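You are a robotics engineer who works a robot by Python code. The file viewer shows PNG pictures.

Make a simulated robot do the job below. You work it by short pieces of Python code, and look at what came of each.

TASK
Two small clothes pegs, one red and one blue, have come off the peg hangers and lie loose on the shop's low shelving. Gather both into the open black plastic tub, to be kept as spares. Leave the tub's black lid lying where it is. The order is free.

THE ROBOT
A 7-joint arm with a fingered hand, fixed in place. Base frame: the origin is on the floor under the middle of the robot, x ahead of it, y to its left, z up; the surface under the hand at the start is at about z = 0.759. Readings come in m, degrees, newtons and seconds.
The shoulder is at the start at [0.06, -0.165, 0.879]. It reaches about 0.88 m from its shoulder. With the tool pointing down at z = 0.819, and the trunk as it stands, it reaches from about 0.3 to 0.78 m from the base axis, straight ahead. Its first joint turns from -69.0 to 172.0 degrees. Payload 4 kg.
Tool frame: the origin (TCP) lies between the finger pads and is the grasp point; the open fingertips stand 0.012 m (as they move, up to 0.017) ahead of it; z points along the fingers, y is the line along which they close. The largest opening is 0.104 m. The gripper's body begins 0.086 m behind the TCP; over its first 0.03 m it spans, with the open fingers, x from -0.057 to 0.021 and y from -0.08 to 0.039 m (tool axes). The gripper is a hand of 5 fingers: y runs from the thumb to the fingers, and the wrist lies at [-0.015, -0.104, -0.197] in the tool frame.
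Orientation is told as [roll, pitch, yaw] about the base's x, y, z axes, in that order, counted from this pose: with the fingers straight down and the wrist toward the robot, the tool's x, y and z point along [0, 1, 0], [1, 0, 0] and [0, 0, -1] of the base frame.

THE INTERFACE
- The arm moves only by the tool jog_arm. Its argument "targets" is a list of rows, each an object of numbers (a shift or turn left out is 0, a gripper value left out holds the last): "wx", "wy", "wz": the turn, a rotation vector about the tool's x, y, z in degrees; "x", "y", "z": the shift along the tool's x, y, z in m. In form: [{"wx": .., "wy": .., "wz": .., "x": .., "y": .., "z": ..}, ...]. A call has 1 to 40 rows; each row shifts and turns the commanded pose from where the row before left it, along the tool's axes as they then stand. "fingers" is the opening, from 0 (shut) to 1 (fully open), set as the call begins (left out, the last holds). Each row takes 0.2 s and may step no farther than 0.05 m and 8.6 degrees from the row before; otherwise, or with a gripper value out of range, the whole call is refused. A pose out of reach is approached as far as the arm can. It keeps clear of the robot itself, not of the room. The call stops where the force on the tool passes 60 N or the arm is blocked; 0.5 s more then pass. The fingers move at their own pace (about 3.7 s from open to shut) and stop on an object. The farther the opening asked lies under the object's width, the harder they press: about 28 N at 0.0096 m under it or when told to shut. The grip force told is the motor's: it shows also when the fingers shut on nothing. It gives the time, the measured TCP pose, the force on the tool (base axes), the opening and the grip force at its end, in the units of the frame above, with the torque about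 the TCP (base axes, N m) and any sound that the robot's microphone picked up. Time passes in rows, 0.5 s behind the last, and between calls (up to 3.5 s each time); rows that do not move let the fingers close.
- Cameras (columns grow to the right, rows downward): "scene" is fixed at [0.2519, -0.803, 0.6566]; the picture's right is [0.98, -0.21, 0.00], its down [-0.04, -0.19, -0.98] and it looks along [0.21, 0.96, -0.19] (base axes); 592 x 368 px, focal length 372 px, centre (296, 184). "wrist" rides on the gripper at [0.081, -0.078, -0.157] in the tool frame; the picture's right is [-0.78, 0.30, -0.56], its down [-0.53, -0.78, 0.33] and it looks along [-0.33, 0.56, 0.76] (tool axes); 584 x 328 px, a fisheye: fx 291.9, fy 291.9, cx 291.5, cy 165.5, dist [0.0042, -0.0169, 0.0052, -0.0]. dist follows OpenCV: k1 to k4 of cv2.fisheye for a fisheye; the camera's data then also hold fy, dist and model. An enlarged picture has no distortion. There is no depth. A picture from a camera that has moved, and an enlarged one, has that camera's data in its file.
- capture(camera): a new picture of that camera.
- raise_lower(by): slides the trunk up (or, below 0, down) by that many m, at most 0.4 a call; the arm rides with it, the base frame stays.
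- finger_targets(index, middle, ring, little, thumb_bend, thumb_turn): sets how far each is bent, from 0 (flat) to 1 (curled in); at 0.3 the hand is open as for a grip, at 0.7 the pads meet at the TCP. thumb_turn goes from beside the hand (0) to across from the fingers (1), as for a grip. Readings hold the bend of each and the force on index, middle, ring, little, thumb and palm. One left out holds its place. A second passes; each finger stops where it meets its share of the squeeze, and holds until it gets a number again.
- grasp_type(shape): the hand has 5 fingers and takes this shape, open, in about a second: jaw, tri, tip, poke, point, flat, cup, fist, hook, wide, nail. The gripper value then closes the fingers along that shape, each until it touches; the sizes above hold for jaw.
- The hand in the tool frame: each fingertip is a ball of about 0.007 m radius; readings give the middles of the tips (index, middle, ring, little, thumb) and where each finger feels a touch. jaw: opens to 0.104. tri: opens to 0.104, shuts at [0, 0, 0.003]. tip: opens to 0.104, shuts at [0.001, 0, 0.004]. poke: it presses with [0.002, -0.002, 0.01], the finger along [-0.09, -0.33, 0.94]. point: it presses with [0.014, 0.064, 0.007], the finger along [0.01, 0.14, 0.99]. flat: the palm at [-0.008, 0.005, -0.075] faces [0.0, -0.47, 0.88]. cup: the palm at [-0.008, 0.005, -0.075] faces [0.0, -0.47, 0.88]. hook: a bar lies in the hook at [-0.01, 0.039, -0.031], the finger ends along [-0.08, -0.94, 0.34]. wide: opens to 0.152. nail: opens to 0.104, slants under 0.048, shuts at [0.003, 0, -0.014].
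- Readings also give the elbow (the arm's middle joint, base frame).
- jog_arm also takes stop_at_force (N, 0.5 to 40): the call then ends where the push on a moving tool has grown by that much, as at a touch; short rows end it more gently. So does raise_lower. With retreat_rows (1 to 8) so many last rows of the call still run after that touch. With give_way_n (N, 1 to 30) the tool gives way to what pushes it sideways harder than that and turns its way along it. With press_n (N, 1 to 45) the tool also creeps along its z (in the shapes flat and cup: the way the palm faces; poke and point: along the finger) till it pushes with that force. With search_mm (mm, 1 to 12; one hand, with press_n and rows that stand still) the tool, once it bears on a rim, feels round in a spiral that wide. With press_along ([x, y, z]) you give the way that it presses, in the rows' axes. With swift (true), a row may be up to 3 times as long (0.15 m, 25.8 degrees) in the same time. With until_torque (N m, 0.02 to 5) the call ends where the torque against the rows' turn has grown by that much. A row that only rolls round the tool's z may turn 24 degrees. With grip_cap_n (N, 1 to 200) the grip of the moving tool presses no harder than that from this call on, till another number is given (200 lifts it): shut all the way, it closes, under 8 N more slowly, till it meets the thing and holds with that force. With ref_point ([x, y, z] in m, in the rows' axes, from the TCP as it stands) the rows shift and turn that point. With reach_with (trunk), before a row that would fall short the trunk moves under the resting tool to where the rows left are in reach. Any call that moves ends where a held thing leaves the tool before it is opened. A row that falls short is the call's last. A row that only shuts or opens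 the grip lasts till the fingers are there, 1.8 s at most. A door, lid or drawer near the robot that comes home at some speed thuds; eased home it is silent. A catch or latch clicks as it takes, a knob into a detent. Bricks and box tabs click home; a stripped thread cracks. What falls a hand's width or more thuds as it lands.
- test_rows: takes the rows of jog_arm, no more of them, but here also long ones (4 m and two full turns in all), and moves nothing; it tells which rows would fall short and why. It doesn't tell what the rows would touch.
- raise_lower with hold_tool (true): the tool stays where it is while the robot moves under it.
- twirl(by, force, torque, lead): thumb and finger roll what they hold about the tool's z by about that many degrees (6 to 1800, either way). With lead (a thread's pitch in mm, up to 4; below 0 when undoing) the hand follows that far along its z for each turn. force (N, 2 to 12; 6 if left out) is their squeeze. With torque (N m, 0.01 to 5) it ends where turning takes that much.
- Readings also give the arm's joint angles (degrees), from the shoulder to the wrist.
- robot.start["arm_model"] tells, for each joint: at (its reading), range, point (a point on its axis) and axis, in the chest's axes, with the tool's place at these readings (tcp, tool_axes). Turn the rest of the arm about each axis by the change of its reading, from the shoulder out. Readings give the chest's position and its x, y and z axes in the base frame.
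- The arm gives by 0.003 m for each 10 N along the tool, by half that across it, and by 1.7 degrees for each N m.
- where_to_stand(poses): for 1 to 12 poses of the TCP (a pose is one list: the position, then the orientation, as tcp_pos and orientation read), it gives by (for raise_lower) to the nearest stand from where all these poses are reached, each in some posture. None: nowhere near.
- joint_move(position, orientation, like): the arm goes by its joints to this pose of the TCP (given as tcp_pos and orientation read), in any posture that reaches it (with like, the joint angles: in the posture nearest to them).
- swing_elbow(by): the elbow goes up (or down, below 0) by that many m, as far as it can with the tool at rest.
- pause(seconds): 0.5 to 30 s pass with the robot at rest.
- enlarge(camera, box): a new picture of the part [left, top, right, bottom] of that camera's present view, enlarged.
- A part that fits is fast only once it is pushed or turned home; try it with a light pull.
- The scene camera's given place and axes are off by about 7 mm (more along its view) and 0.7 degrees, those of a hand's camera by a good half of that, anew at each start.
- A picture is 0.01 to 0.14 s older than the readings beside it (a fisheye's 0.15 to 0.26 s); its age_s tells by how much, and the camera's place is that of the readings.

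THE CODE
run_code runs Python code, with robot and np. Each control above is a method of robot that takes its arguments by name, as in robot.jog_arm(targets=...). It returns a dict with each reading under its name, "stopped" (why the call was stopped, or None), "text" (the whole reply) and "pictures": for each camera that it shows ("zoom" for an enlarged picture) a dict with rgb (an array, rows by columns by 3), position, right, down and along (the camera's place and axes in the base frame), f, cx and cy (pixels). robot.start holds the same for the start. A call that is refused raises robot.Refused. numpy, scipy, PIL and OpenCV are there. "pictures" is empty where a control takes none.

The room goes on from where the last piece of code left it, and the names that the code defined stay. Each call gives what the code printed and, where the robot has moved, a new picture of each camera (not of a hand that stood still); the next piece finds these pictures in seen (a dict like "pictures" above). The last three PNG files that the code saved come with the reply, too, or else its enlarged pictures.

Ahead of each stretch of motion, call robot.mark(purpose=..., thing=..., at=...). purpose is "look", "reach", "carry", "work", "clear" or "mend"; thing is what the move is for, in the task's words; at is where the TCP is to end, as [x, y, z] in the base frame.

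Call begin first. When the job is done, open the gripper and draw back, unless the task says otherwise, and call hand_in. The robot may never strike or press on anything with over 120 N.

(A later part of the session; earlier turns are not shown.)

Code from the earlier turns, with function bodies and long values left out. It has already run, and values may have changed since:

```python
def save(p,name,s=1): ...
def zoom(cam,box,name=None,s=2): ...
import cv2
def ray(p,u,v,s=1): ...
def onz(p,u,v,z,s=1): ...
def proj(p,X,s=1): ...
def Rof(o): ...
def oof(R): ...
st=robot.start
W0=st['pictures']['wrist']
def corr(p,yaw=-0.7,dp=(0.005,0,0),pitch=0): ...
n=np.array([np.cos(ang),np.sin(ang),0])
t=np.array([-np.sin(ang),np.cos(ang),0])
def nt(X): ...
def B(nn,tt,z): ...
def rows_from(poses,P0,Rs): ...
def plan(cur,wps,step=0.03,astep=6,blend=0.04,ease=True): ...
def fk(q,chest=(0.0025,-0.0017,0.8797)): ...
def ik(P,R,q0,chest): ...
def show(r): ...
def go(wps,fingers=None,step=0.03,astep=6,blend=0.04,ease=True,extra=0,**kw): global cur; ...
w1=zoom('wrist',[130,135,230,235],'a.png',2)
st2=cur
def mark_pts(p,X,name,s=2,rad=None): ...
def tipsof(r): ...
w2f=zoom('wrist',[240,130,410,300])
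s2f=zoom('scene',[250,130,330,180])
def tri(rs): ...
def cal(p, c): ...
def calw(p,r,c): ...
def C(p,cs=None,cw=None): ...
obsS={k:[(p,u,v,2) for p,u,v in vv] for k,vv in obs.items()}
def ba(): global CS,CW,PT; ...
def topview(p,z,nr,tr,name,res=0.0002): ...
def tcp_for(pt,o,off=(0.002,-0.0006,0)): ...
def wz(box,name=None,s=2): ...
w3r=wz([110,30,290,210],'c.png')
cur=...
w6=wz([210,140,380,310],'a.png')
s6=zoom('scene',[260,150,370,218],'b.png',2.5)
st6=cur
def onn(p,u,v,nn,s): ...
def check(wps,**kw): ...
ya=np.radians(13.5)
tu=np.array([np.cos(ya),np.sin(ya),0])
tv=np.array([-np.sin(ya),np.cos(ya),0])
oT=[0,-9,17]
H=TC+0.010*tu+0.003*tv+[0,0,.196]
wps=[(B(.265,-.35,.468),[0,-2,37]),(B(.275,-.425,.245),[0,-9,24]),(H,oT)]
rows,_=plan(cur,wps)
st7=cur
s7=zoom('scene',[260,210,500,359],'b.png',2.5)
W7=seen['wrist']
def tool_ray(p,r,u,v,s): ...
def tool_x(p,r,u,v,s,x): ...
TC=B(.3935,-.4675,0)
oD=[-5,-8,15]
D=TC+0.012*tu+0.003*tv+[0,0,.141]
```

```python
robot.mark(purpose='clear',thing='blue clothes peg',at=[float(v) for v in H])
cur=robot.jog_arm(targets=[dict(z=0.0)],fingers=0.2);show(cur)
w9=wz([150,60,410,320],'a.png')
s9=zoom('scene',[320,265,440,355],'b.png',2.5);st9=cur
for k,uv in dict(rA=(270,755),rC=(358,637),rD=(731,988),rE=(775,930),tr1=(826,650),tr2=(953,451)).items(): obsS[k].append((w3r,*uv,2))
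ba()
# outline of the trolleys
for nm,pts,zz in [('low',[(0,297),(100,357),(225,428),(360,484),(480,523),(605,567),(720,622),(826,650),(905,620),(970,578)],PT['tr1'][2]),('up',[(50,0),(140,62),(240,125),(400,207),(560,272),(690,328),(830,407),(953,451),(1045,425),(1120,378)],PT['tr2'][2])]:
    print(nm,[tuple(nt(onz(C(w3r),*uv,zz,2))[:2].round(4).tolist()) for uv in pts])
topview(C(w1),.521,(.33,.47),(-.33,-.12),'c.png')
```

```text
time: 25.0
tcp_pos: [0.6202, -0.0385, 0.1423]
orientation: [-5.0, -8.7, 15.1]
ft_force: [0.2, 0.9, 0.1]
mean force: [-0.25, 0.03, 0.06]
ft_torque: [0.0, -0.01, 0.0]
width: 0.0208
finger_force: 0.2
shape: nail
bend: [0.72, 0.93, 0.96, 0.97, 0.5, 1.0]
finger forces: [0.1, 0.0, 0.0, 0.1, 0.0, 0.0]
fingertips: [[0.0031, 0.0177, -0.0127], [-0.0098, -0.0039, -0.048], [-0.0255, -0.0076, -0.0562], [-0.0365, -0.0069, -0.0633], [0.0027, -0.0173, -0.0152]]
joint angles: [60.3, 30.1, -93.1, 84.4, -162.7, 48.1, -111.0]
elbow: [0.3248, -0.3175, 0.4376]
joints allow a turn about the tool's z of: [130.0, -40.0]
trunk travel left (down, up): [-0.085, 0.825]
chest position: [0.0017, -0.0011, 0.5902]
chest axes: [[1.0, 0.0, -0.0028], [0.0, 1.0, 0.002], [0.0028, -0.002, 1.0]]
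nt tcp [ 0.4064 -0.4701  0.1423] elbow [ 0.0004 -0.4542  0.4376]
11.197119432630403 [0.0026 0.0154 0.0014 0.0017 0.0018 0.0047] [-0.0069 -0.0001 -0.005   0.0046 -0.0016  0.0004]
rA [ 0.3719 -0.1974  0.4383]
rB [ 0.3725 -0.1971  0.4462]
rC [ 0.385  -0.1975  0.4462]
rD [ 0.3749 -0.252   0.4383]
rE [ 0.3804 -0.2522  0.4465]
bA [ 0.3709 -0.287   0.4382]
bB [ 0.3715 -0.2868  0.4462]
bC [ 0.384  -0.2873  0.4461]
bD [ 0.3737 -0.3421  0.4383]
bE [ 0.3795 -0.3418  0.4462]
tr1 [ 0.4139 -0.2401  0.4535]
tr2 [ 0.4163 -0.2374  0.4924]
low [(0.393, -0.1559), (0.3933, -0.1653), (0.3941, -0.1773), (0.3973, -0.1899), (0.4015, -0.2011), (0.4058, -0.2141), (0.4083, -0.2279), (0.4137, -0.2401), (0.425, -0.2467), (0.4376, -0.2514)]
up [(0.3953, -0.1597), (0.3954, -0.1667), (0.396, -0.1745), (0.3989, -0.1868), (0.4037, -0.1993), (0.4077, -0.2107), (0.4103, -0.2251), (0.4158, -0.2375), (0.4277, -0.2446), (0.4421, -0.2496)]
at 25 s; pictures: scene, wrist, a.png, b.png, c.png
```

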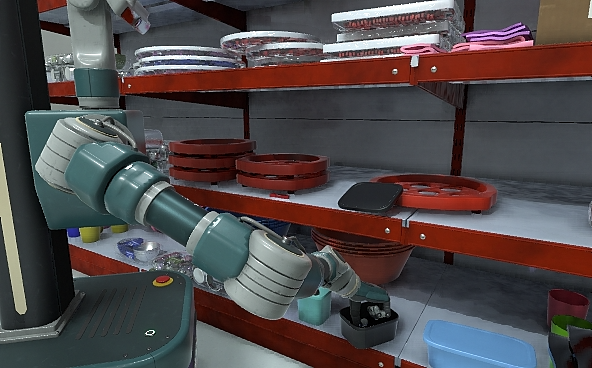

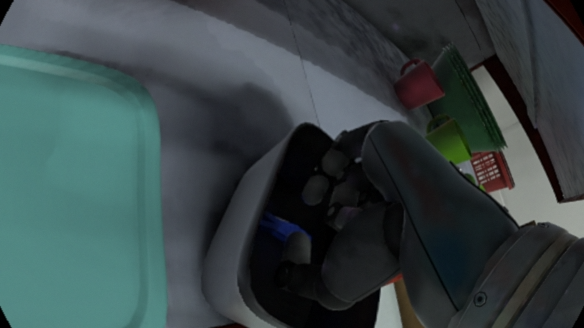

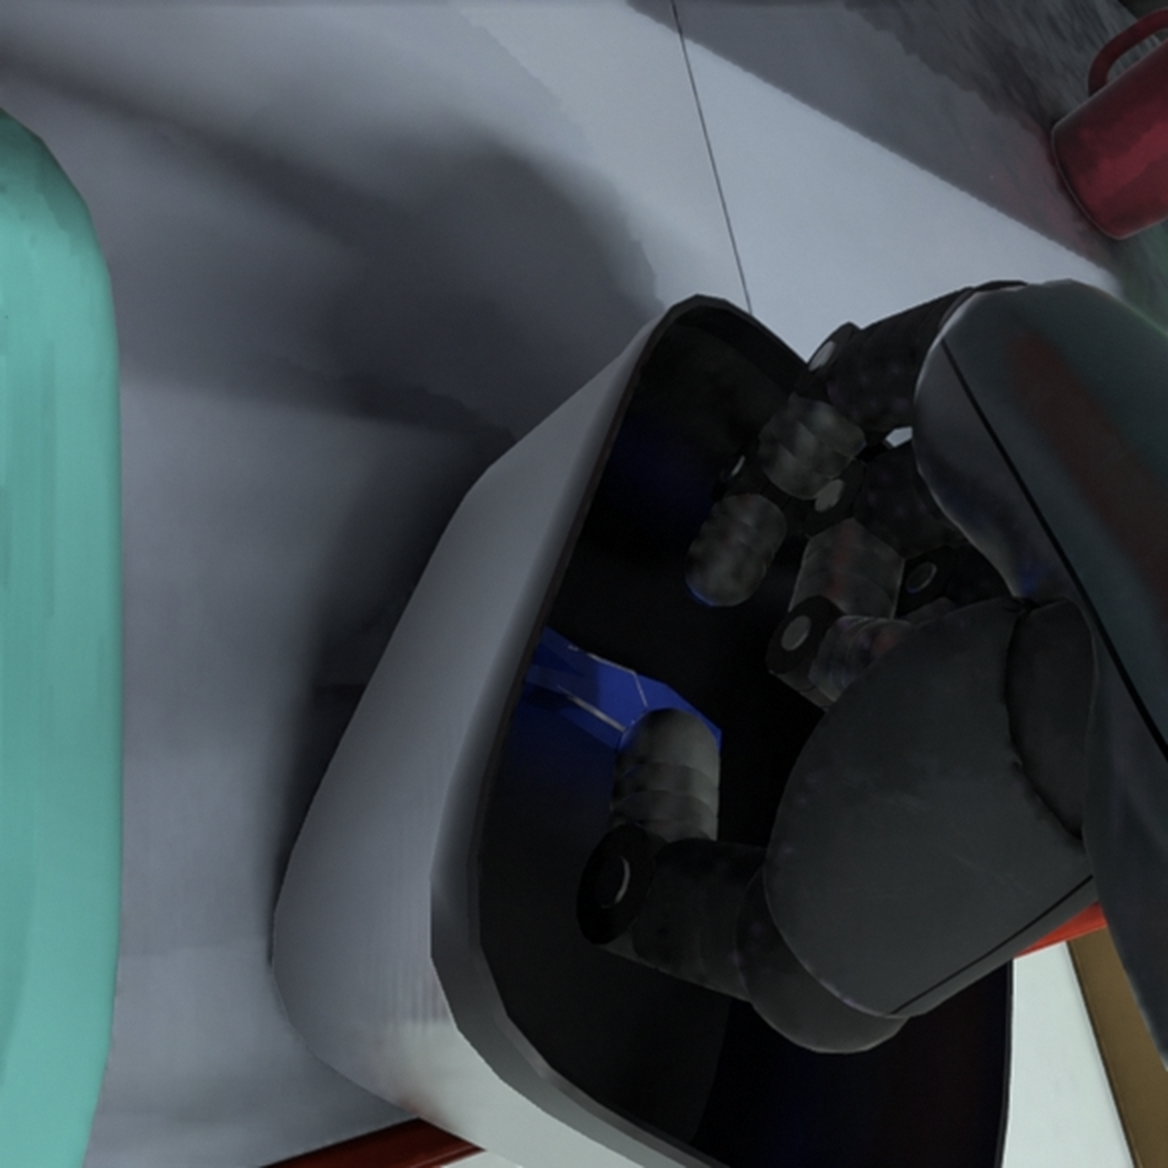

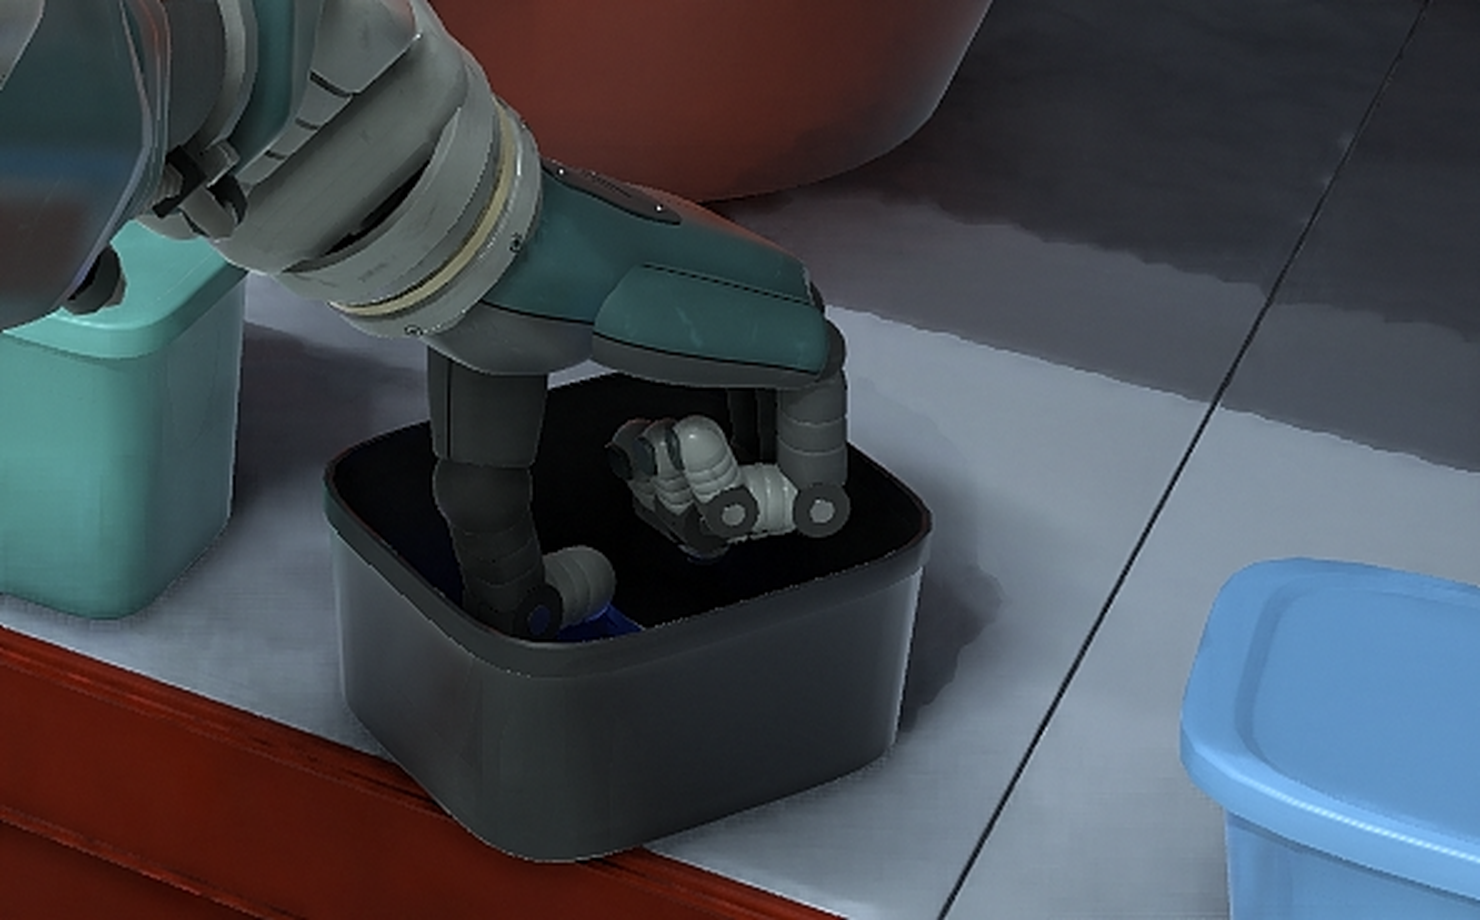

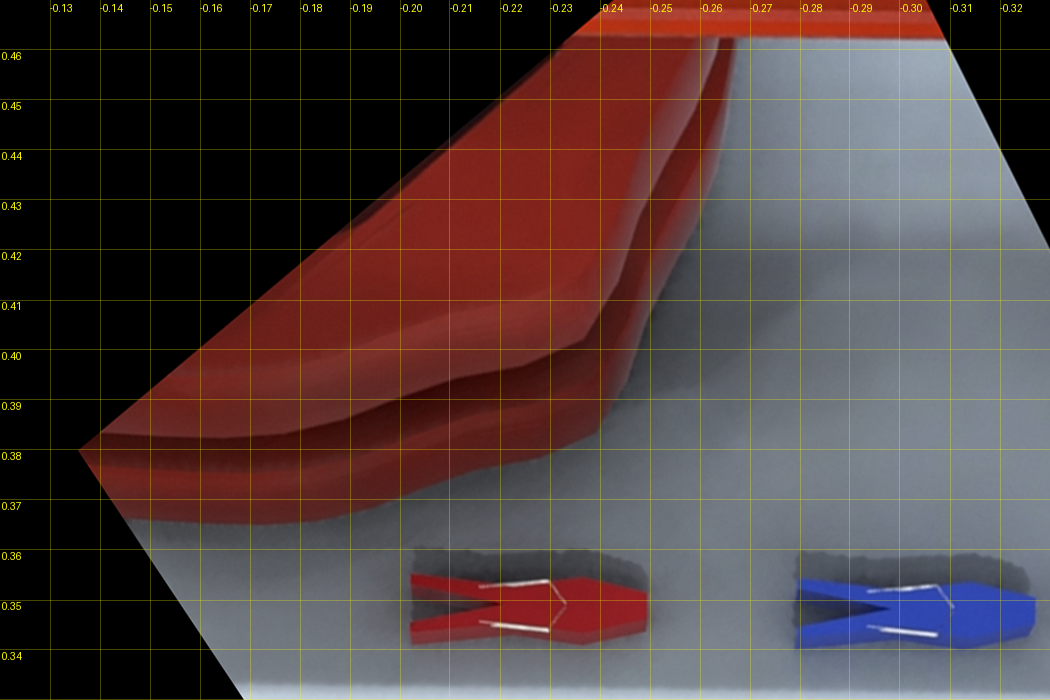

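```python
ax=np.array([1,0,0.15]);ax/=np.linalg.norm(ax)
def joint(rw,rs,h=0.0075):
    return tri([(rw[0]-h*ax,rw[1])]+[(r_[0]+h*ax,r_[1]) for r_ in rs])
print('DIP open',joint(tool_ray(w2f,st2,502,221,2),[tool_ray(s2f,st2,852,545,2.5)]))
print('DIP shut',joint(tool_ray(w6,st6,671,250,2),[tool_ray(s6,st6,769,461,2.5)]))
print('mid PIP open',joint(tool_ray(w2f,st2,643,281,2),[tool_ray(s2f,st2,925,470,2.5)]))
print('mid DIP open',joint(tool_ray(w2f,st2,580,508,2),[tool_ray(s2f,st2,782,478,2.5)]))
for x in (.010,.013,.016,.019,.022):
    print(x,'PIP open',tool_x(w2f,st2,648,45,2,x),'shut',tool_x(w6,st6,817,65,2,x))
print('ring PIP',tool_x(s2f,st2,1031,440,2.5,-.037),'little',tool_x(s2f,st2,1101,363,2.5,-.051),'little outer top',tool_x(s2f,st2,1160,60,2.5,-.047))
# open jaw at the start: index joints
print('jaw',tool_x(W0,st,781,366,2.5,.015),tool_x(W0,st,822,352,2.5,.017))
```

```text
DIP open (array([ 0.0011,  0.0371, -0.0181]), [np.float64(0.9), np.float64(0.9)])
DIP shut (array([ 0.0015,  0.0239, -0.0176]), [np.float64(0.0), np.float64(0.0)])
mid PIP open (array([-0.0116,  0.0328, -0.0285]), [np.float64(1.3), np.float64(1.3)])
mid DIP open (array([-0.0103,  0.0032, -0.0301]), [np.float64(1.0), np.float64(1.0)])
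0.01 PIP open [ 0.01    0.0507 -0.0396] shut [ 0.01    0.0398 -0.036 ]
0.013 PIP open [ 0.013   0.0456 -0.0442] shut [ 0.013   0.0351 -0.0407]
0.016 PIP open [ 0.016   0.0405 -0.0487] shut [ 0.016   0.0304 -0.0455]
0.019 PIP open [ 0.019   0.0355 -0.0533] shut [ 0.019   0.0257 -0.0503]
0.022 PIP open [ 0.022   0.0304 -0.0579] shut [ 0.022  0.021 -0.055]
ring PIP [-0.037   0.0244 -0.0339] little [-0.051   0.0155 -0.0441] little outer top [-0.047   0.036  -0.0764]
jaw [ 0.015   0.0474 -0.017 ] [ 0.017   0.0385 -0.0396]
at 25 s; pictures: none, as the robot has not moved
```

```python
poly=np.array([(0.393,-0.10),(0.393,-0.1559),(0.3941,-0.1773),(0.3973,-0.1899),(0.4015,-0.2011),(0.4058,-0.2141),(0.4083,-0.2279),(0.4137,-0.2401),(0.425,-0.2467),(0.4376,-0.2514),(0.47,-0.266),(0.53,-0.275),(0.6,-0.1)])
cnt=(poly*1e4).astype(np.float32).reshape(-1,1,2)
def d_tr(X):
    q=nt(X);d=-cv2.pointPolygonTest(cnt,(q[0]*1e4,q[1]*1e4),True)/1e4
    dz=max(0.4525-q[2],q[2]-0.522,0)
    return np.hypot(max(d,0),dz) if dz>0 else d
def hand(w):
    k=(0.0287-w)/2
    I=[((.002,.0206-k,-.0141),.007),((.001,.037-k,-.018),.008),((.006,.045-k*.85,-.044),.009),((.012,.03,-.083),.011)]
    M=[((-.0103,.003,-.030),.008),((-.0116,.033,-.0285),.009),((-.007,.032,-.08),.010)]
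    Rg=[((-.028,-.001,-.038),.008),((-.03,.027,-.034),.009),((-.025,.03,-.08),.010)]
    Lt=[((-.042,-.003,-.047),.008),((-.044,.018,-.044),.008),((-.045,.025,-.08),.010)]
    out=[]
    for F in (I,M,Rg,Lt):
        for (a,ra),(b,rb) in zip(F,F[1:]):
            for u in np.linspace(0,1,6): out.append((np.array(a)*(1-u)+np.array(b)*u,ra*(1-u)+rb*u,F is I))
    return out
pegp=np.array([(.385,-.1975),(.3828,-.219),(.3843,-.238),(.3804,-.2522),(.3749,-.252),(.3715,-.238),(.3735,-.219),(.372,-.1973)])
pcn=(pegp*1e4).astype(np.float32).reshape(-1,1,2)
dpeg=lambda X:-cv2.pointPolygonTest(pcn,tuple(nt(X)[:2]*1e4),True)/1e4
def evalg(gn,gt,o,w):
    Rg=Rof(o);Pg=B(gn,gt,.4375+.008)-Rg@[.002,-.0006,-.0145]
    hs=hand(w);k=(0.0287-w)/2
    return Pg,np.array([min(d_tr(Pg+Rg@p)-r for p,r,_ in hs),min((Pg+Rg@p)[2]-r-.4375 for p,r,i in hs if not i),dpeg(Pg+Rg@hs[0][0])-.007,dpeg(Pg+Rg@[.002,-.0219+k,-.0148])-.008])*1000
for gt in(-.231,-.235):
  for dy in(-15,-22,-30):
    for ro in (10,15,20):
        print(gt,dy,ro,evalg(.3755,gt,[ro,0,44.7+dy],.027)[1].round(1))
```

```text
-0.231 -15 10 [-7.6 10.4  3.9  8.9]
-0.231 -15 15 [-5.1  9.   3.9  8.9]
-0.231 -15 20 [-3.4  6.4  3.9  8.9]
-0.231 -22 10 [-2.2 10.4  3.   8.3]
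-0.231 -22 15 [0.4 9.  3.  8.3]
-0.231 -22 20 [1.2 6.4 3.  8.4]
-0.231 -30 10 [ 3.4 10.4  2.3  7.3]
-0.231 -30 15 [5.9 9.  2.3 7.3]
-0.231 -30 20 [6.5 6.4 2.3 7.3]
-0.235 -15 10 [-4.1 10.4  4.1  8.5]
-0.235 -15 15 [-1.6  9.   4.1  8.5]
-0.235 -15 20 [0.  6.4 4.1 8.5]
-0.235 -22 10 [ 1.3 10.4  3.9  7.9]
-0.235 -22 15 [3.8 9.  3.9 7.9]
-0.235 -22 20 [4.7 6.4 3.9 7.9]
-0.235 -30 10 [ 6.6 10.4  3.3  6.9]
-0.235 -30 15 [9.3 9.  3.4 6.9]
-0.235 -30 20 [9.9 6.4 3.4 6.9]
at 25 s; pictures: none, as the robot has not moved
```

```python
oR=[14,0,17.7]
PG,e=evalg(.3755,-.234,oR,.026);print(nt(PG),e)
hov=PG+[0,0,.022]-0.004*t-0.003*n
wps=[(D+[0,0,.062],[0,-9,17]),(B(.275,-.425,.25),[0,-8,24]),(B(.262,-.285,.485),[10,-2,20]),(hov,oR)]
check(wps,step=0.035,blend=0.035)
```

```text
[ 0.3768 -0.2329  0.4309] [6.3228 9.294  2.8522 6.9793]
20 every row is in reach
fingertips at the last pose, as now bent (base frame): [[0.451, 0.108, 0.465], [0.436, 0.082, 0.496], [0.439, 0.065, 0.5], [0.443, 0.052, 0.504], [0.417, 0.097, 0.467]]
[  61.   31.  -93.   86. -161.   47. -112.] tcp [ 0.406 -0.47   0.156] el [-0.006 -0.458  0.446] wr [ 0.29  -0.405  0.335] cam [ 0.365 -0.341  0.293]
[  64.   34.  -92.   89. -157.   47. -114.] tcp [ 0.405 -0.471  0.18 ] el [-0.015 -0.467  0.459] wr [ 0.284 -0.413  0.359] cam [ 0.359 -0.346  0.321]
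[  65.   38.  -92.   94. -153.   46. -115.] tcp [ 0.393 -0.467  0.204] el [-0.034 -0.475  0.473] wr [ 0.268 -0.417  0.383] cam [ 0.341 -0.348  0.347]
[  66.   42.  -92.  101. -153.   47. -116.] tcp [ 0.366 -0.457  0.217] el [-0.061 -0.481  0.482] wr [ 0.24  -0.411  0.396] cam [ 0.312 -0.34   0.361]
[  66.   47.  -93.  108. -153.   48. -116.] tcp [ 0.336 -0.447  0.228] el [-0.089 -0.484  0.491] wr [ 0.21  -0.405  0.408] cam [ 0.279 -0.331  0.372]
[  66.   53.  -93.  115. -153.   48. -117.] tcp [ 0.306 -0.436  0.239] el [-0.118 -0.484  0.501] wr [ 0.179 -0.398  0.419] cam [ 0.247 -0.322  0.383]
[  67.   57.  -94.  120. -152.   49. -118.] tcp [ 0.283 -0.424  0.254] el [-0.141 -0.483  0.512] wr [ 0.156 -0.39   0.434] cam [ 0.221 -0.312  0.398]
[  69.   59.  -93.  125. -149.   52. -118.] tcp [ 0.274 -0.409  0.277] el [-0.149 -0.484  0.522] wr [ 0.147 -0.378  0.459] cam [ 0.212 -0.3    0.424]
[  72.   59.  -91.  129. -144.   56. -117.] tcp [ 0.272 -0.392  0.306] el [-0.147 -0.486  0.532] wr [ 0.146 -0.365  0.489] cam [ 0.212 -0.286  0.456]
[  76.   58.  -89.  133. -139.   60. -116.] tcp [ 0.27  -0.375  0.334] el [-0.143 -0.489  0.542] wr [ 0.145 -0.351  0.518] cam [ 0.212 -0.273  0.487]
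[  79.   58.  -87.  135. -134.   64. -114.] tcp [ 0.269 -0.358  0.363] el [-0.137 -0.491  0.554] wr [ 0.145 -0.338  0.548] cam [ 0.211 -0.259  0.518]
[  82.   56.  -85.  138. -128.   68. -112.] tcp [ 0.267 -0.341  0.391] el [-0.128 -0.494  0.566] wr [ 0.144 -0.325  0.577] cam [ 0.211 -0.245  0.55 ]
[  86.   55.  -82.  139. -122.   71. -110.] tcp [ 0.266 -0.324  0.42 ] el [-0.118 -0.496  0.579] wr [ 0.143 -0.311  0.607] cam [ 0.21  -0.232  0.581]
[  90.   53.  -79.  140. -116.   75. -107.] tcp [ 0.264 -0.307  0.449] el [-0.106 -0.498  0.595] wr [ 0.142 -0.298  0.636] cam [ 0.21  -0.218  0.612]
[  93.   50.  -77.  140. -111.   77. -104.] tcp [ 0.267 -0.29   0.472] el [-0.089 -0.498  0.609] wr [ 0.145 -0.285  0.66 ] cam [ 0.214 -0.206  0.637]
[  94.   45.  -77.  138. -111.   79. -101.] tcp [ 0.284 -0.276  0.478] el [-0.061 -0.498  0.614] wr [ 0.163 -0.274  0.666] cam [ 0.232 -0.194  0.645]
[  93.   39.  -79.  134. -114.   79.  -98.] tcp [ 0.313 -0.263  0.47 ] el [-0.026 -0.494  0.61 ] wr [ 0.192 -0.264  0.658] cam [ 0.262 -0.184  0.639]
[  92.   33.  -80.  129. -116.   79.  -96.] tcp [ 0.343 -0.25   0.462] el [ 0.007 -0.488  0.605] wr [ 0.221 -0.254  0.65 ] cam [ 0.292 -0.175  0.632]
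[  91.   30.  -81.  126. -118.   78.  -95.] tcp [ 0.363 -0.241  0.456] el [ 0.028 -0.482  0.602] wr [ 0.242 -0.247  0.644] cam [ 0.313 -0.168  0.627]
[  91.   28.  -81.  124. -118.   78.  -94.] tcp [ 0.374 -0.237  0.453] el [ 0.039 -0.479  0.6  ] wr [ 0.252 -0.243  0.641] cam [ 0.324 -0.165  0.625]
at 25 s; pictures: scene, wrist
```

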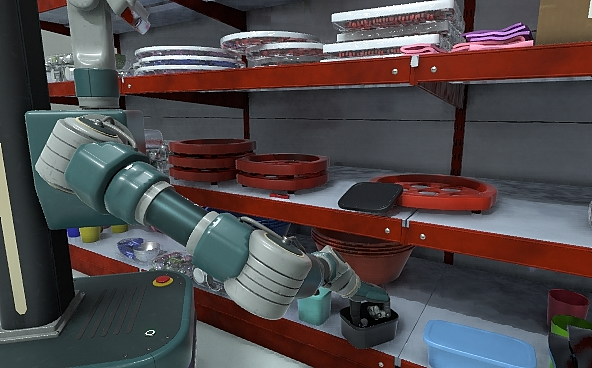

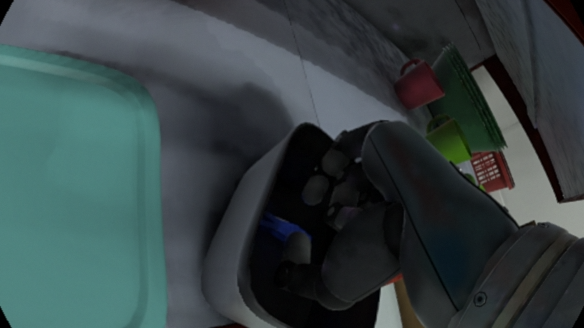

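```python
wps=[(D+[0,0,.066],[0,-9,18]),(B(.275,-.425,.255),[0,-8,24]),(B(.265,-.315,.485),[10,-2,20]),(hov,oR)]
robot.mark(purpose='reach',thing='red clothes peg',at=[float(v) for v in PG])
go(wps,fingers=0.25,step=0.03,blend=0.025);show(cur);st10=cur
w10=wz([210,90,420,300])
mark_pts(C(w10),[PT[k] for k in PT if k[0]!='b']+list(tipsof(cur)[[0,4]]),'a.png')
s10=zoom('scene',[230,145,340,213],'b.png',2.5)
```

```text
time: 30.1
tcp_pos: [0.4337, 0.1022, 0.4531]
orientation: [13.9, 0.4, 17.8]
ft_force: [0.7, -0.3, 0.1]
ft_torque: [-0.04, 0.01, -0.04]
width: 0.0262
finger_force: 0.1
shape: nail
bend: [0.71, 0.93, 0.95, 0.96, 0.5, 1.0]
finger forces: [0.0, 0.1, 0.0, 0.0, 0.0, 0.1]
fingertips: [[0.0021, 0.0203, -0.0134], [-0.009, -0.0042, -0.0473], [-0.0242, -0.0066, -0.0555], [-0.036, -0.008, -0.0622], [0.0021, -0.0213, -0.0148]]
joint angles: [92.8, 27.5, -82.5, 123.7, -117.4, 77.4, -94.2]
elbow: [0.3687, -0.3051, 0.6072]
joints allow a turn about the tool's z of: [340.0, -50.0]
trunk travel left (down, up): [-0.085, 0.825]
chest position: [0.0015, -0.0009, 0.5897]
chest axes: [[1.0, 0.0, -0.0025], [0.0, 1.0, 0.0016], [0.0025, -0.0016, 1.0]]
nt tcp [ 0.3765 -0.2384  0.4531] elbow [ 0.04   -0.4769  0.6072]
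at 30 s; pictures: scene, wrist, a.png, b.png
```

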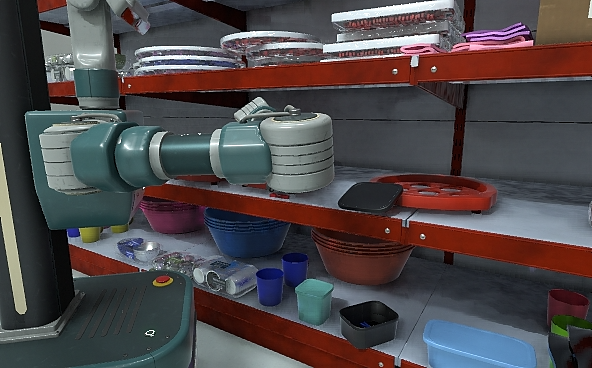

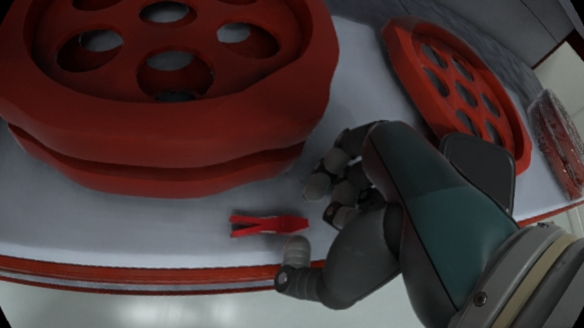

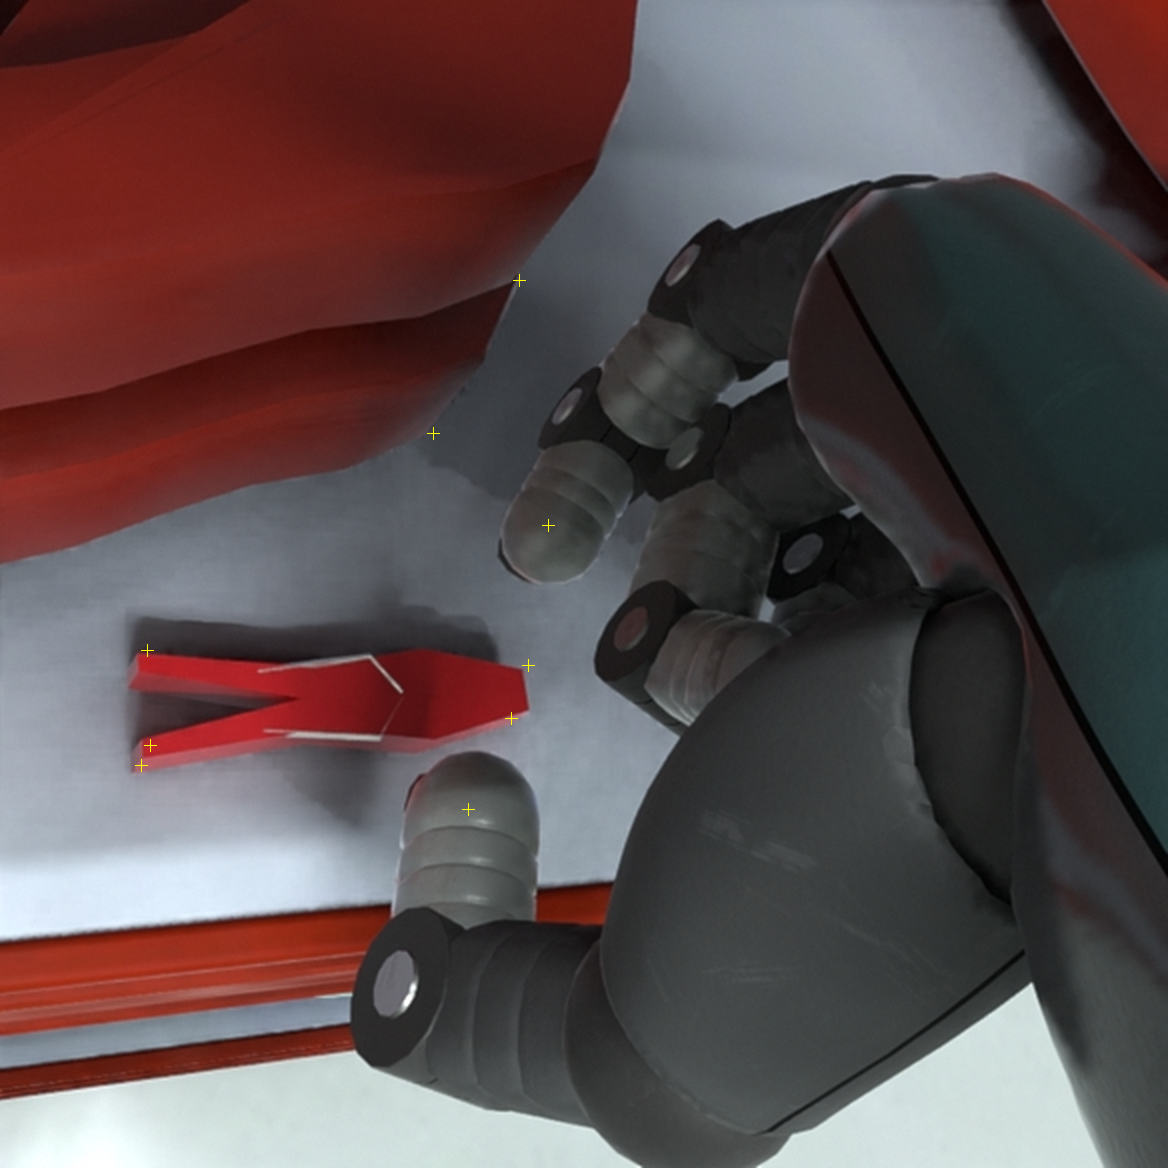

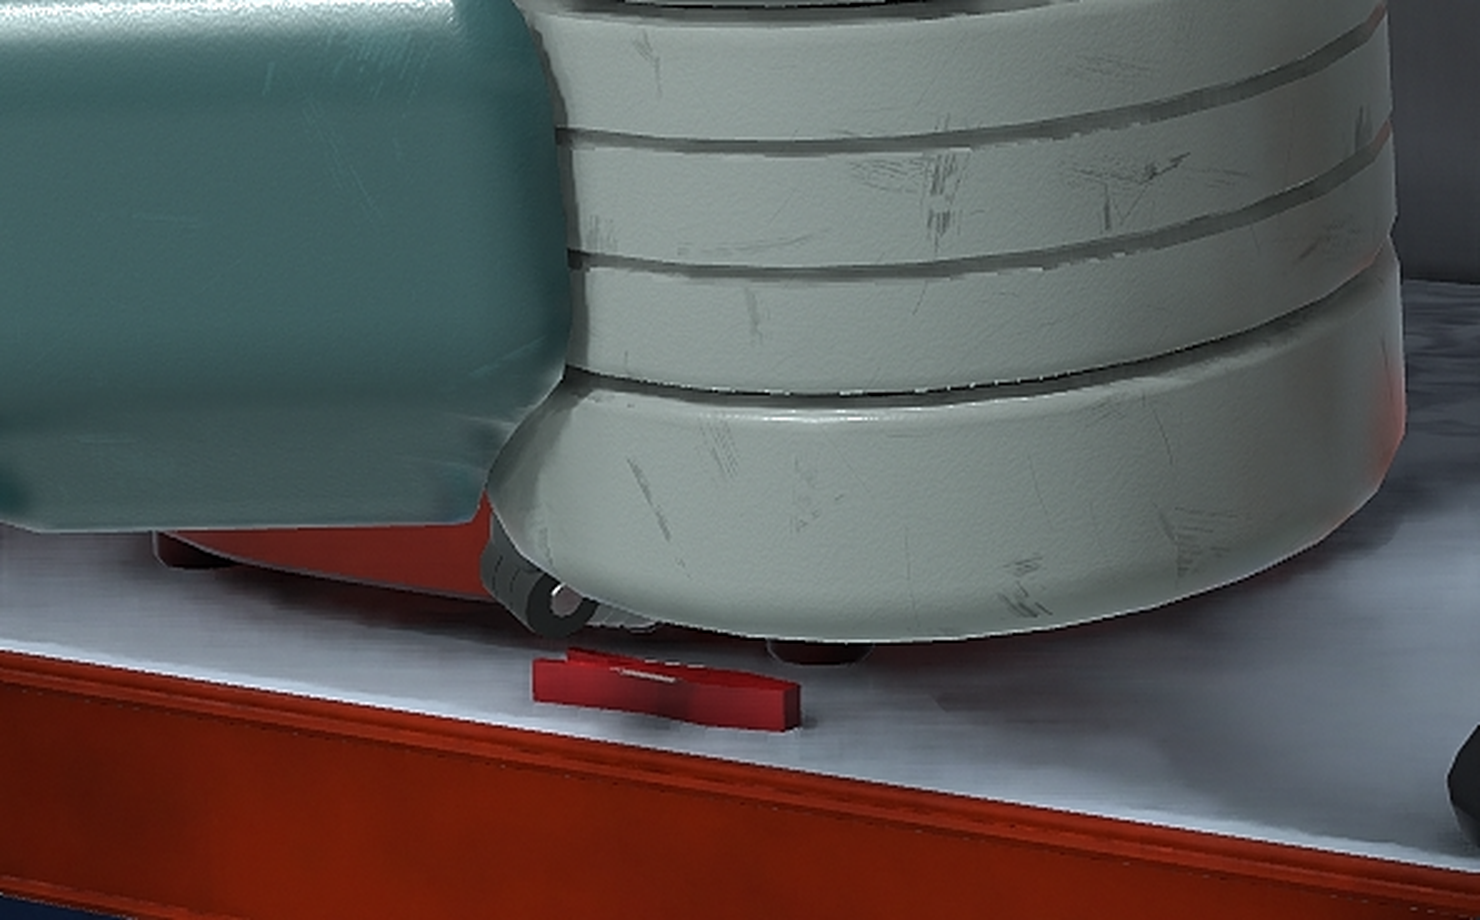

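```python
oR=[14,0,18.5]
PG,e=evalg(.375,-.233,oR,.026);print(e)
go([(PG+[0,0,.004],oR)],step=0.007,ease=False,stop_at_force=3);show(cur)
dn=[float(v) for v in Rof(cur['orientation']).T@[0,0,-1]]
if not cur['stopped']:
    cur=robot.jog_arm(targets=[dict(z=0.0)]*4,press_n=3,press_along=dn);show(cur)
w11=wz([210,90,420,300],'a.png')
s11=zoom('scene',[245,170,325,220],'b.png',2.5)
```

```text
[5.1657 9.294  2.1621 7.6823]
time: 32.0
tcp_pos: [0.4296, 0.1076, 0.4345]
orientation: [14.2, -0.3, 18.1]
ft_force: [1.0, 0.3, -0.4]
ft_torque: [-0.01, -0.02, 0.02]
width: 0.0262
finger_force: 0.0
shape: nail
bend: [0.71, 0.93, 0.95, 0.96, 0.5, 1.0]
finger forces: [0.0, 0.0, 0.1, 0.0, 0.1, 0.1]
fingertips: [[0.0021, 0.0203, -0.0134], [-0.009, -0.0042, -0.0473], [-0.0242, -0.0066, -0.0555], [-0.036, -0.008, -0.0622], [0.0021, -0.0213, -0.0148]]
joint angles: [90.7, 27.1, -84.3, 124.8, -121.4, 76.3, -92.6]
elbow: [0.3742, -0.3024, 0.5931]
joints allow a turn about the tool's z of: [360.0, -50.0]
trunk travel left (down, up): [-0.085, 0.825]
chest position: [0.0017, -0.0008, 0.588]
chest axes: [[1.0, 0.0, -0.0025], [0.0, 1.0, 0.0016], [0.0025, -0.0016, 1.0]]
nt tcp [ 0.3775 -0.2317  0.4345] elbow [ 0.0458 -0.4789  0.5931]
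time: 33.0
tcp_pos: [0.4283, 0.1074, 0.4316]
orientation: [14.2, -0.4, 18.1]
ft_force: [-0.6, 0.3, 3.7]
mean force: [-0.25, 0.15, 0.97]
ft_torque: [-0.02, 0.01, -0.01]
width: 0.0262
finger_force: 0.0
shape: nail
bend: [0.71, 0.93, 0.95, 0.96, 0.5, 1.0]
finger forces: [0.6, 0.1, 0.0, 0.0, 2.5, 0.1]
fingertips: [[0.002, 0.0197, -0.0138], [-0.009, -0.0042, -0.0473], [-0.0242, -0.0066, -0.0555], [-0.036, -0.008, -0.0622], [0.0021, -0.0213, -0.0148]]
touch: [[-0.0015, 0.0145, -0.0072], -, -, -, [-0.0016, -0.0225, -0.0072]]
joint angles: [90.3, 27.2, -84.6, 124.9, -121.9, 76.1, -92.5]
elbow: [0.3733, -0.3048, 0.5925]
joints allow a turn about the tool's z of: [360.0, -50.0]
trunk travel left (down, up): [-0.085, 0.825]
chest position: [0.0015, -0.0009, 0.5881]
chest axes: [[1.0, 0.0, -0.0022], [0.0, 1.0, 0.0016], [0.0022, -0.0016, 1.0]]
nt tcp [ 0.3764 -0.2309  0.4316] elbow [ 0.0434 -0.48    0.5925]
at 33 s; pictures: scene, wrist, a.png, b.png
```

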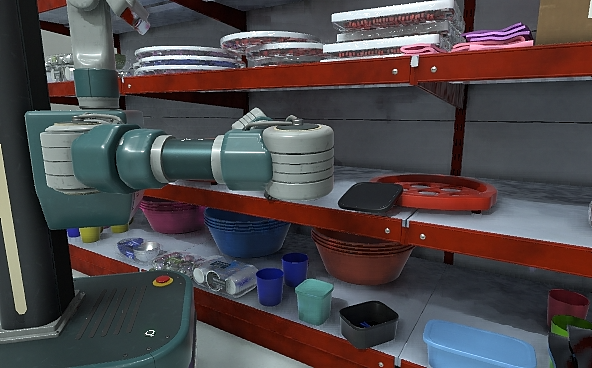

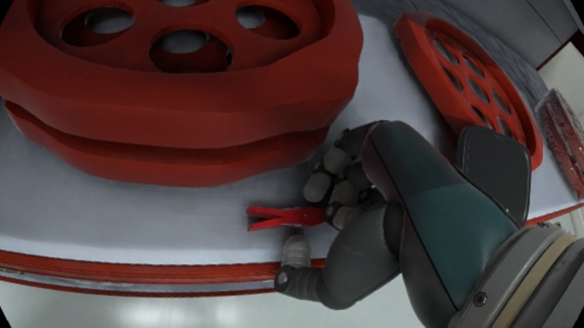

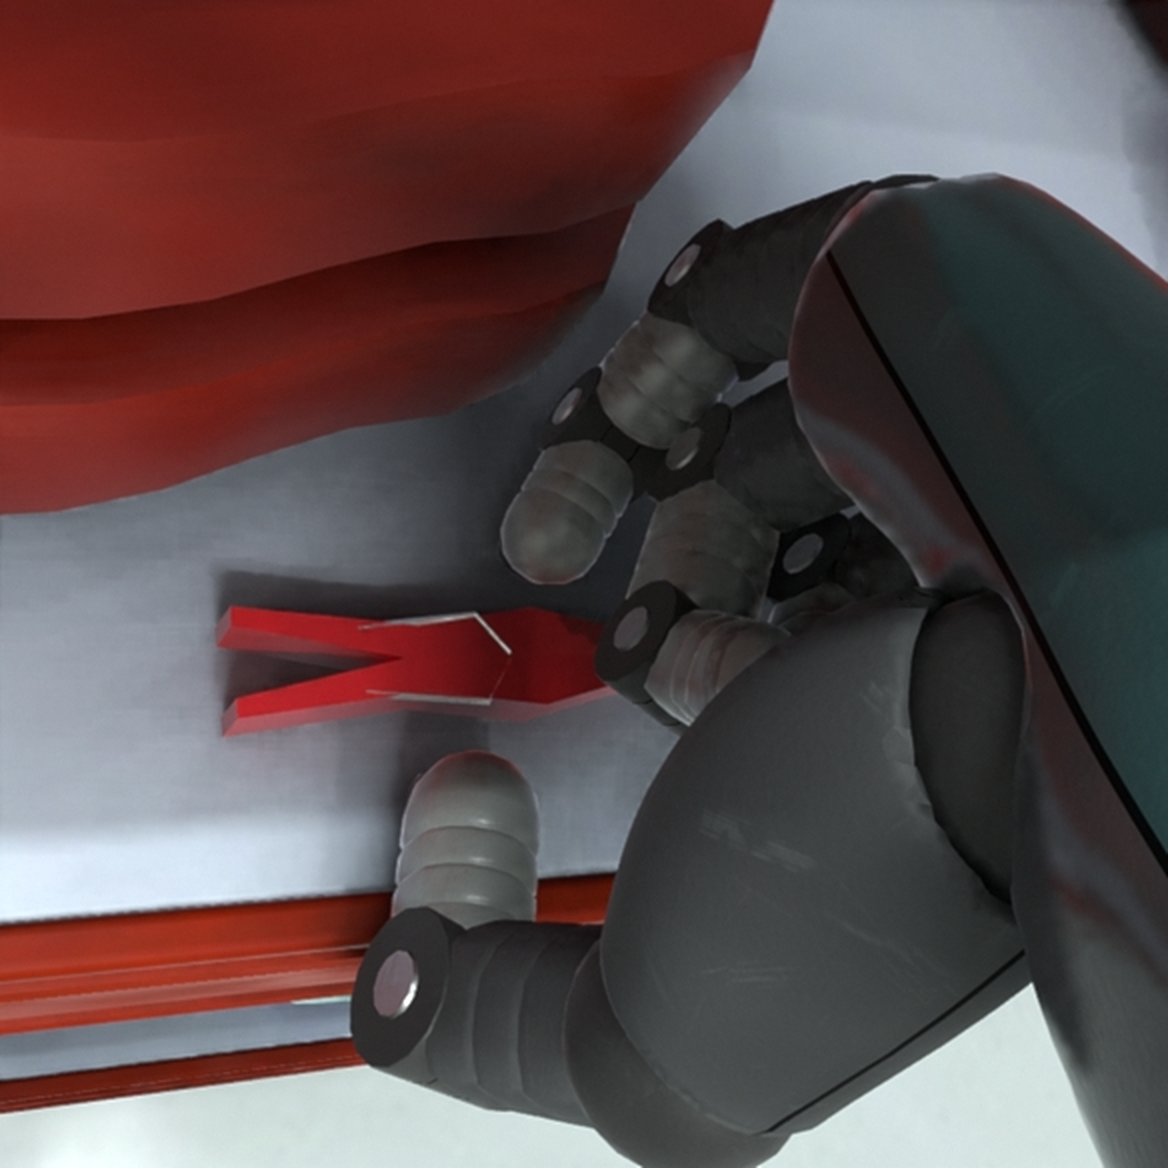

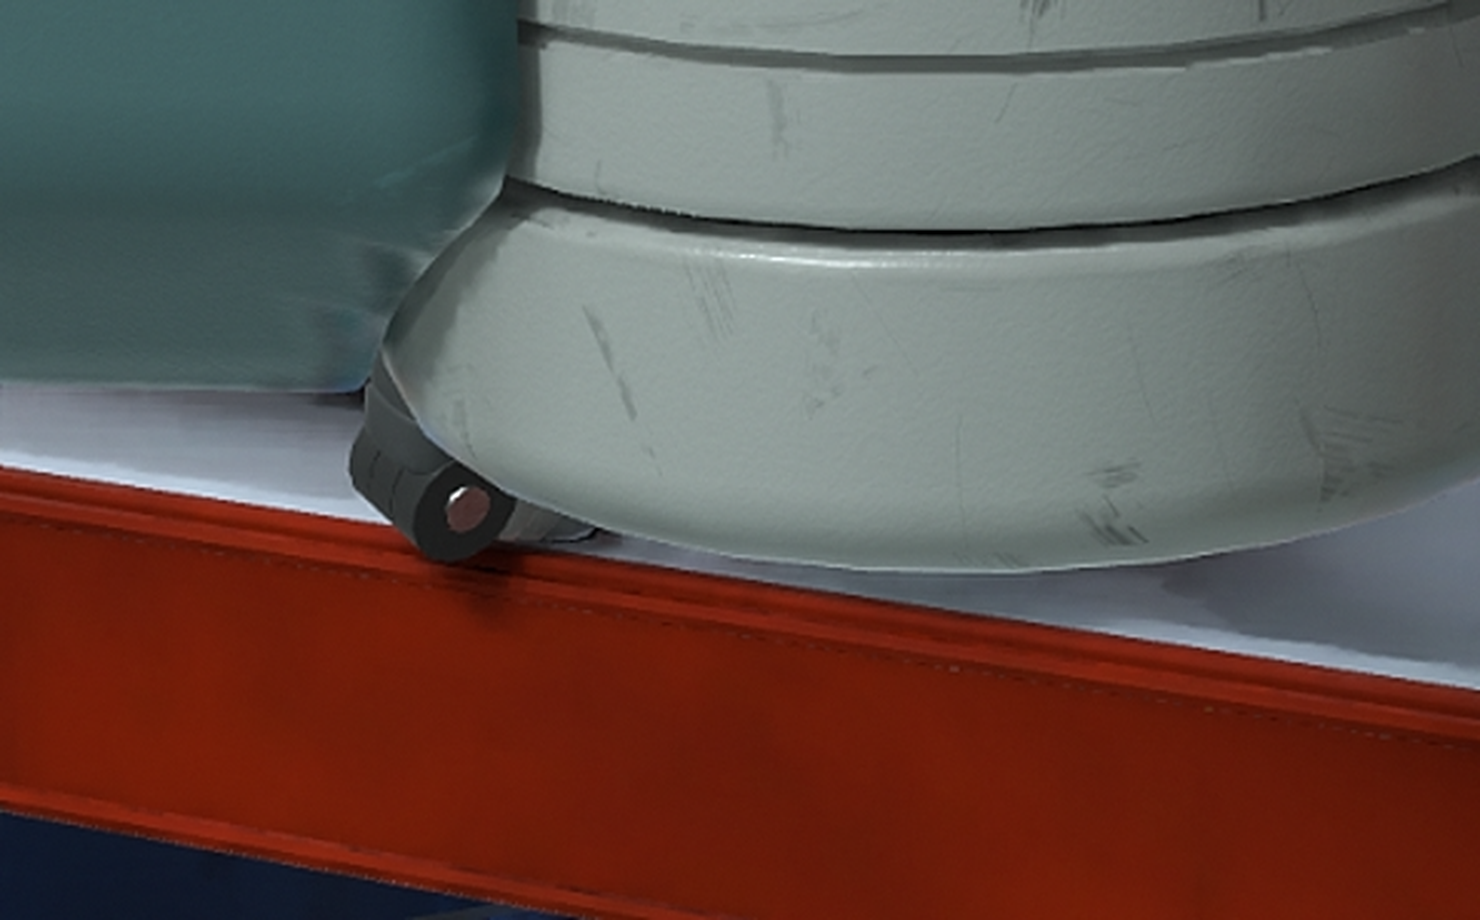

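```python
cur=robot.jog_arm(targets=[dict(z=0.0)]*2,fingers=0.0,grip_cap_n=5,press_n=3,press_along=dn);show(cur)
w12=wz([210,90,420,300],'a.png')
```

```text
time: 34.9
tcp_pos: [0.4282, 0.1075, 0.4311]
orientation: [14.2, -0.4, 18.1]
ft_force: [0.3, -0.6, 2.7]
mean force: [-0.3, -0.39, 2.61]
ft_torque: [-0.01, -0.01, -0.02]
width: 0.0081
finger_force: 4.9
shape: nail
bend: [0.75, 0.98, 1.0, 1.0, 0.5, 1.0]
finger forces: [5.8, 0.0, 0.0, 0.0, 6.1, 0.0]
fingertips: [[0.0039, 0.0103, -0.0136], [-0.0095, -0.0038, -0.0545], [-0.0239, -0.0074, -0.061], [-0.0357, -0.0085, -0.0677], [0.0031, -0.013, -0.0158]]
touch: [[0.0009, 0.006, -0.0107], -, -, -, [0.0016, -0.0075, -0.0123]]
joint angles: [90.3, 27.2, -84.6, 125.0, -122.1, 76.2, -92.4]
elbow: [0.3709, -0.3019, 0.5925]
joints allow a turn about the tool's z of: [360.0, -50.0]
trunk travel left (down, up): [-0.085, 0.825]
chest position: [0.0015, -0.0009, 0.588]
chest axes: [[1.0, 0.0, -0.0022], [0.0, 1.0, 0.0017], [0.0022, -0.0017, 1.0]]
nt tcp [ 0.3764 -0.2307  0.4311] elbow [ 0.0438 -0.4762  0.5925]
at 35 s; pictures: scene, wrist, a.png
```

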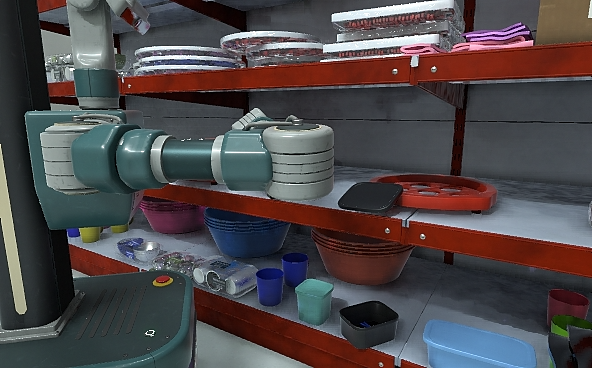

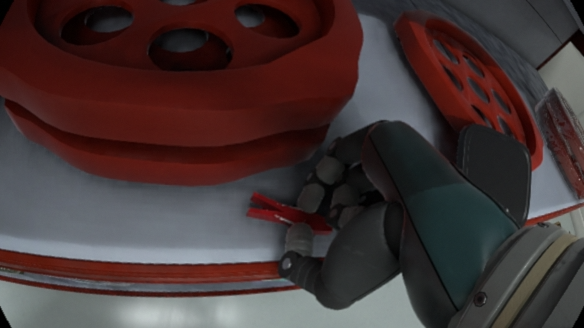

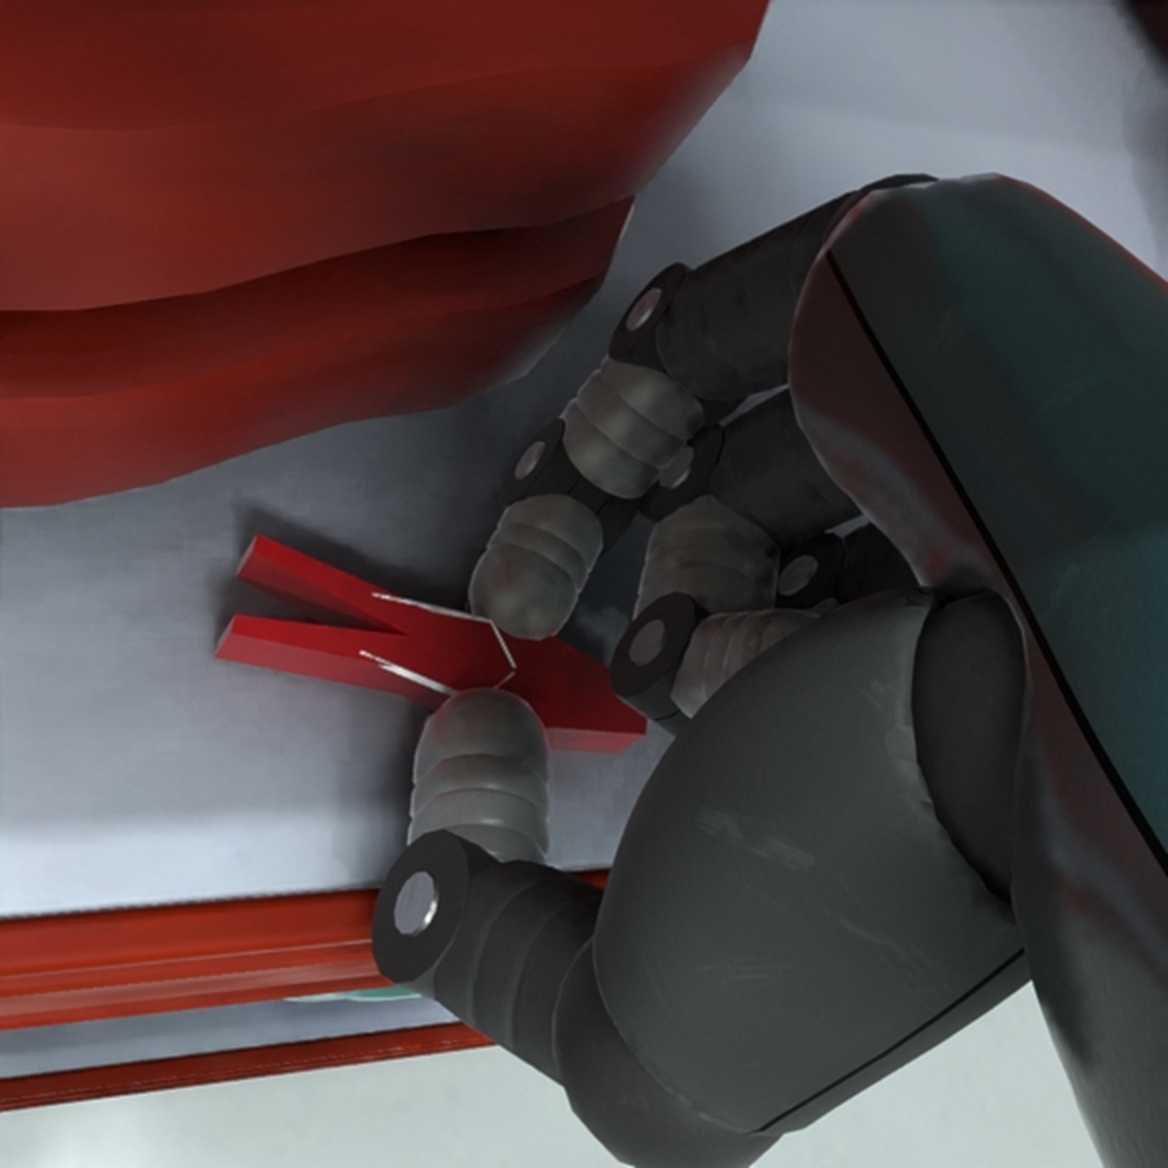

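```python
robot.mark(purpose='carry',thing='red clothes peg',at=[float(v) for v in D])
P=np.array(cur['tcp_pos'])
go([(P+[0,0,.032]-0.004*t-0.003*n,cur['orientation'])],step=0.0085,ease=False);show(cur);st13=cur
w13=wz([210,90,420,300],'a.png')
s13=zoom('scene',[245,160,325,210],'b.png',2.5)
```

```text
time: 36.1
tcp_pos: [0.4307, 0.1025, 0.4618]
orientation: [14.2, -0.3, 18.1]
ft_force: [0.2, 0.7, 0.8]
ft_torque: [0.0, 0.04, 0.01]
width: 0.0056
finger_force: 2.9
shape: nail
bend: [0.75, 0.98, 0.99, 1.0, 0.5, 1.0]
finger forces: [3.3, 0.0, 0.0, 0.1, 3.6, 0.0]
fingertips: [[0.003, 0.0091, -0.0131], [-0.0075, -0.0035, -0.0544], [-0.0252, -0.0042, -0.0624], [-0.0365, -0.0075, -0.0679], [0.0033, -0.0129, -0.0147]]
touch: [[0.002, 0.0044, -0.0127], -, -, -, [0.0023, -0.0065, -0.0122]]
joint angles: [93.5, 27.7, -81.5, 124.4, -116.7, 77.7, -94.1]
elbow: [0.3686, -0.3051, 0.6121]
joints allow a turn about the tool's z of: [350.0, -50.0]
trunk travel left (down, up): [-0.084, 0.826]
chest position: [0.0017, -0.0008, 0.588]
chest axes: [[1.0, 0.0, -0.0025], [0.0, 1.0, 0.0016], [0.0025, -0.0016, 1.0]]
nt tcp [ 0.3746 -0.236   0.4618] elbow [ 0.0399 -0.4768  0.6121]
at 36 s; pictures: scene, wrist, a.png, b.png
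```

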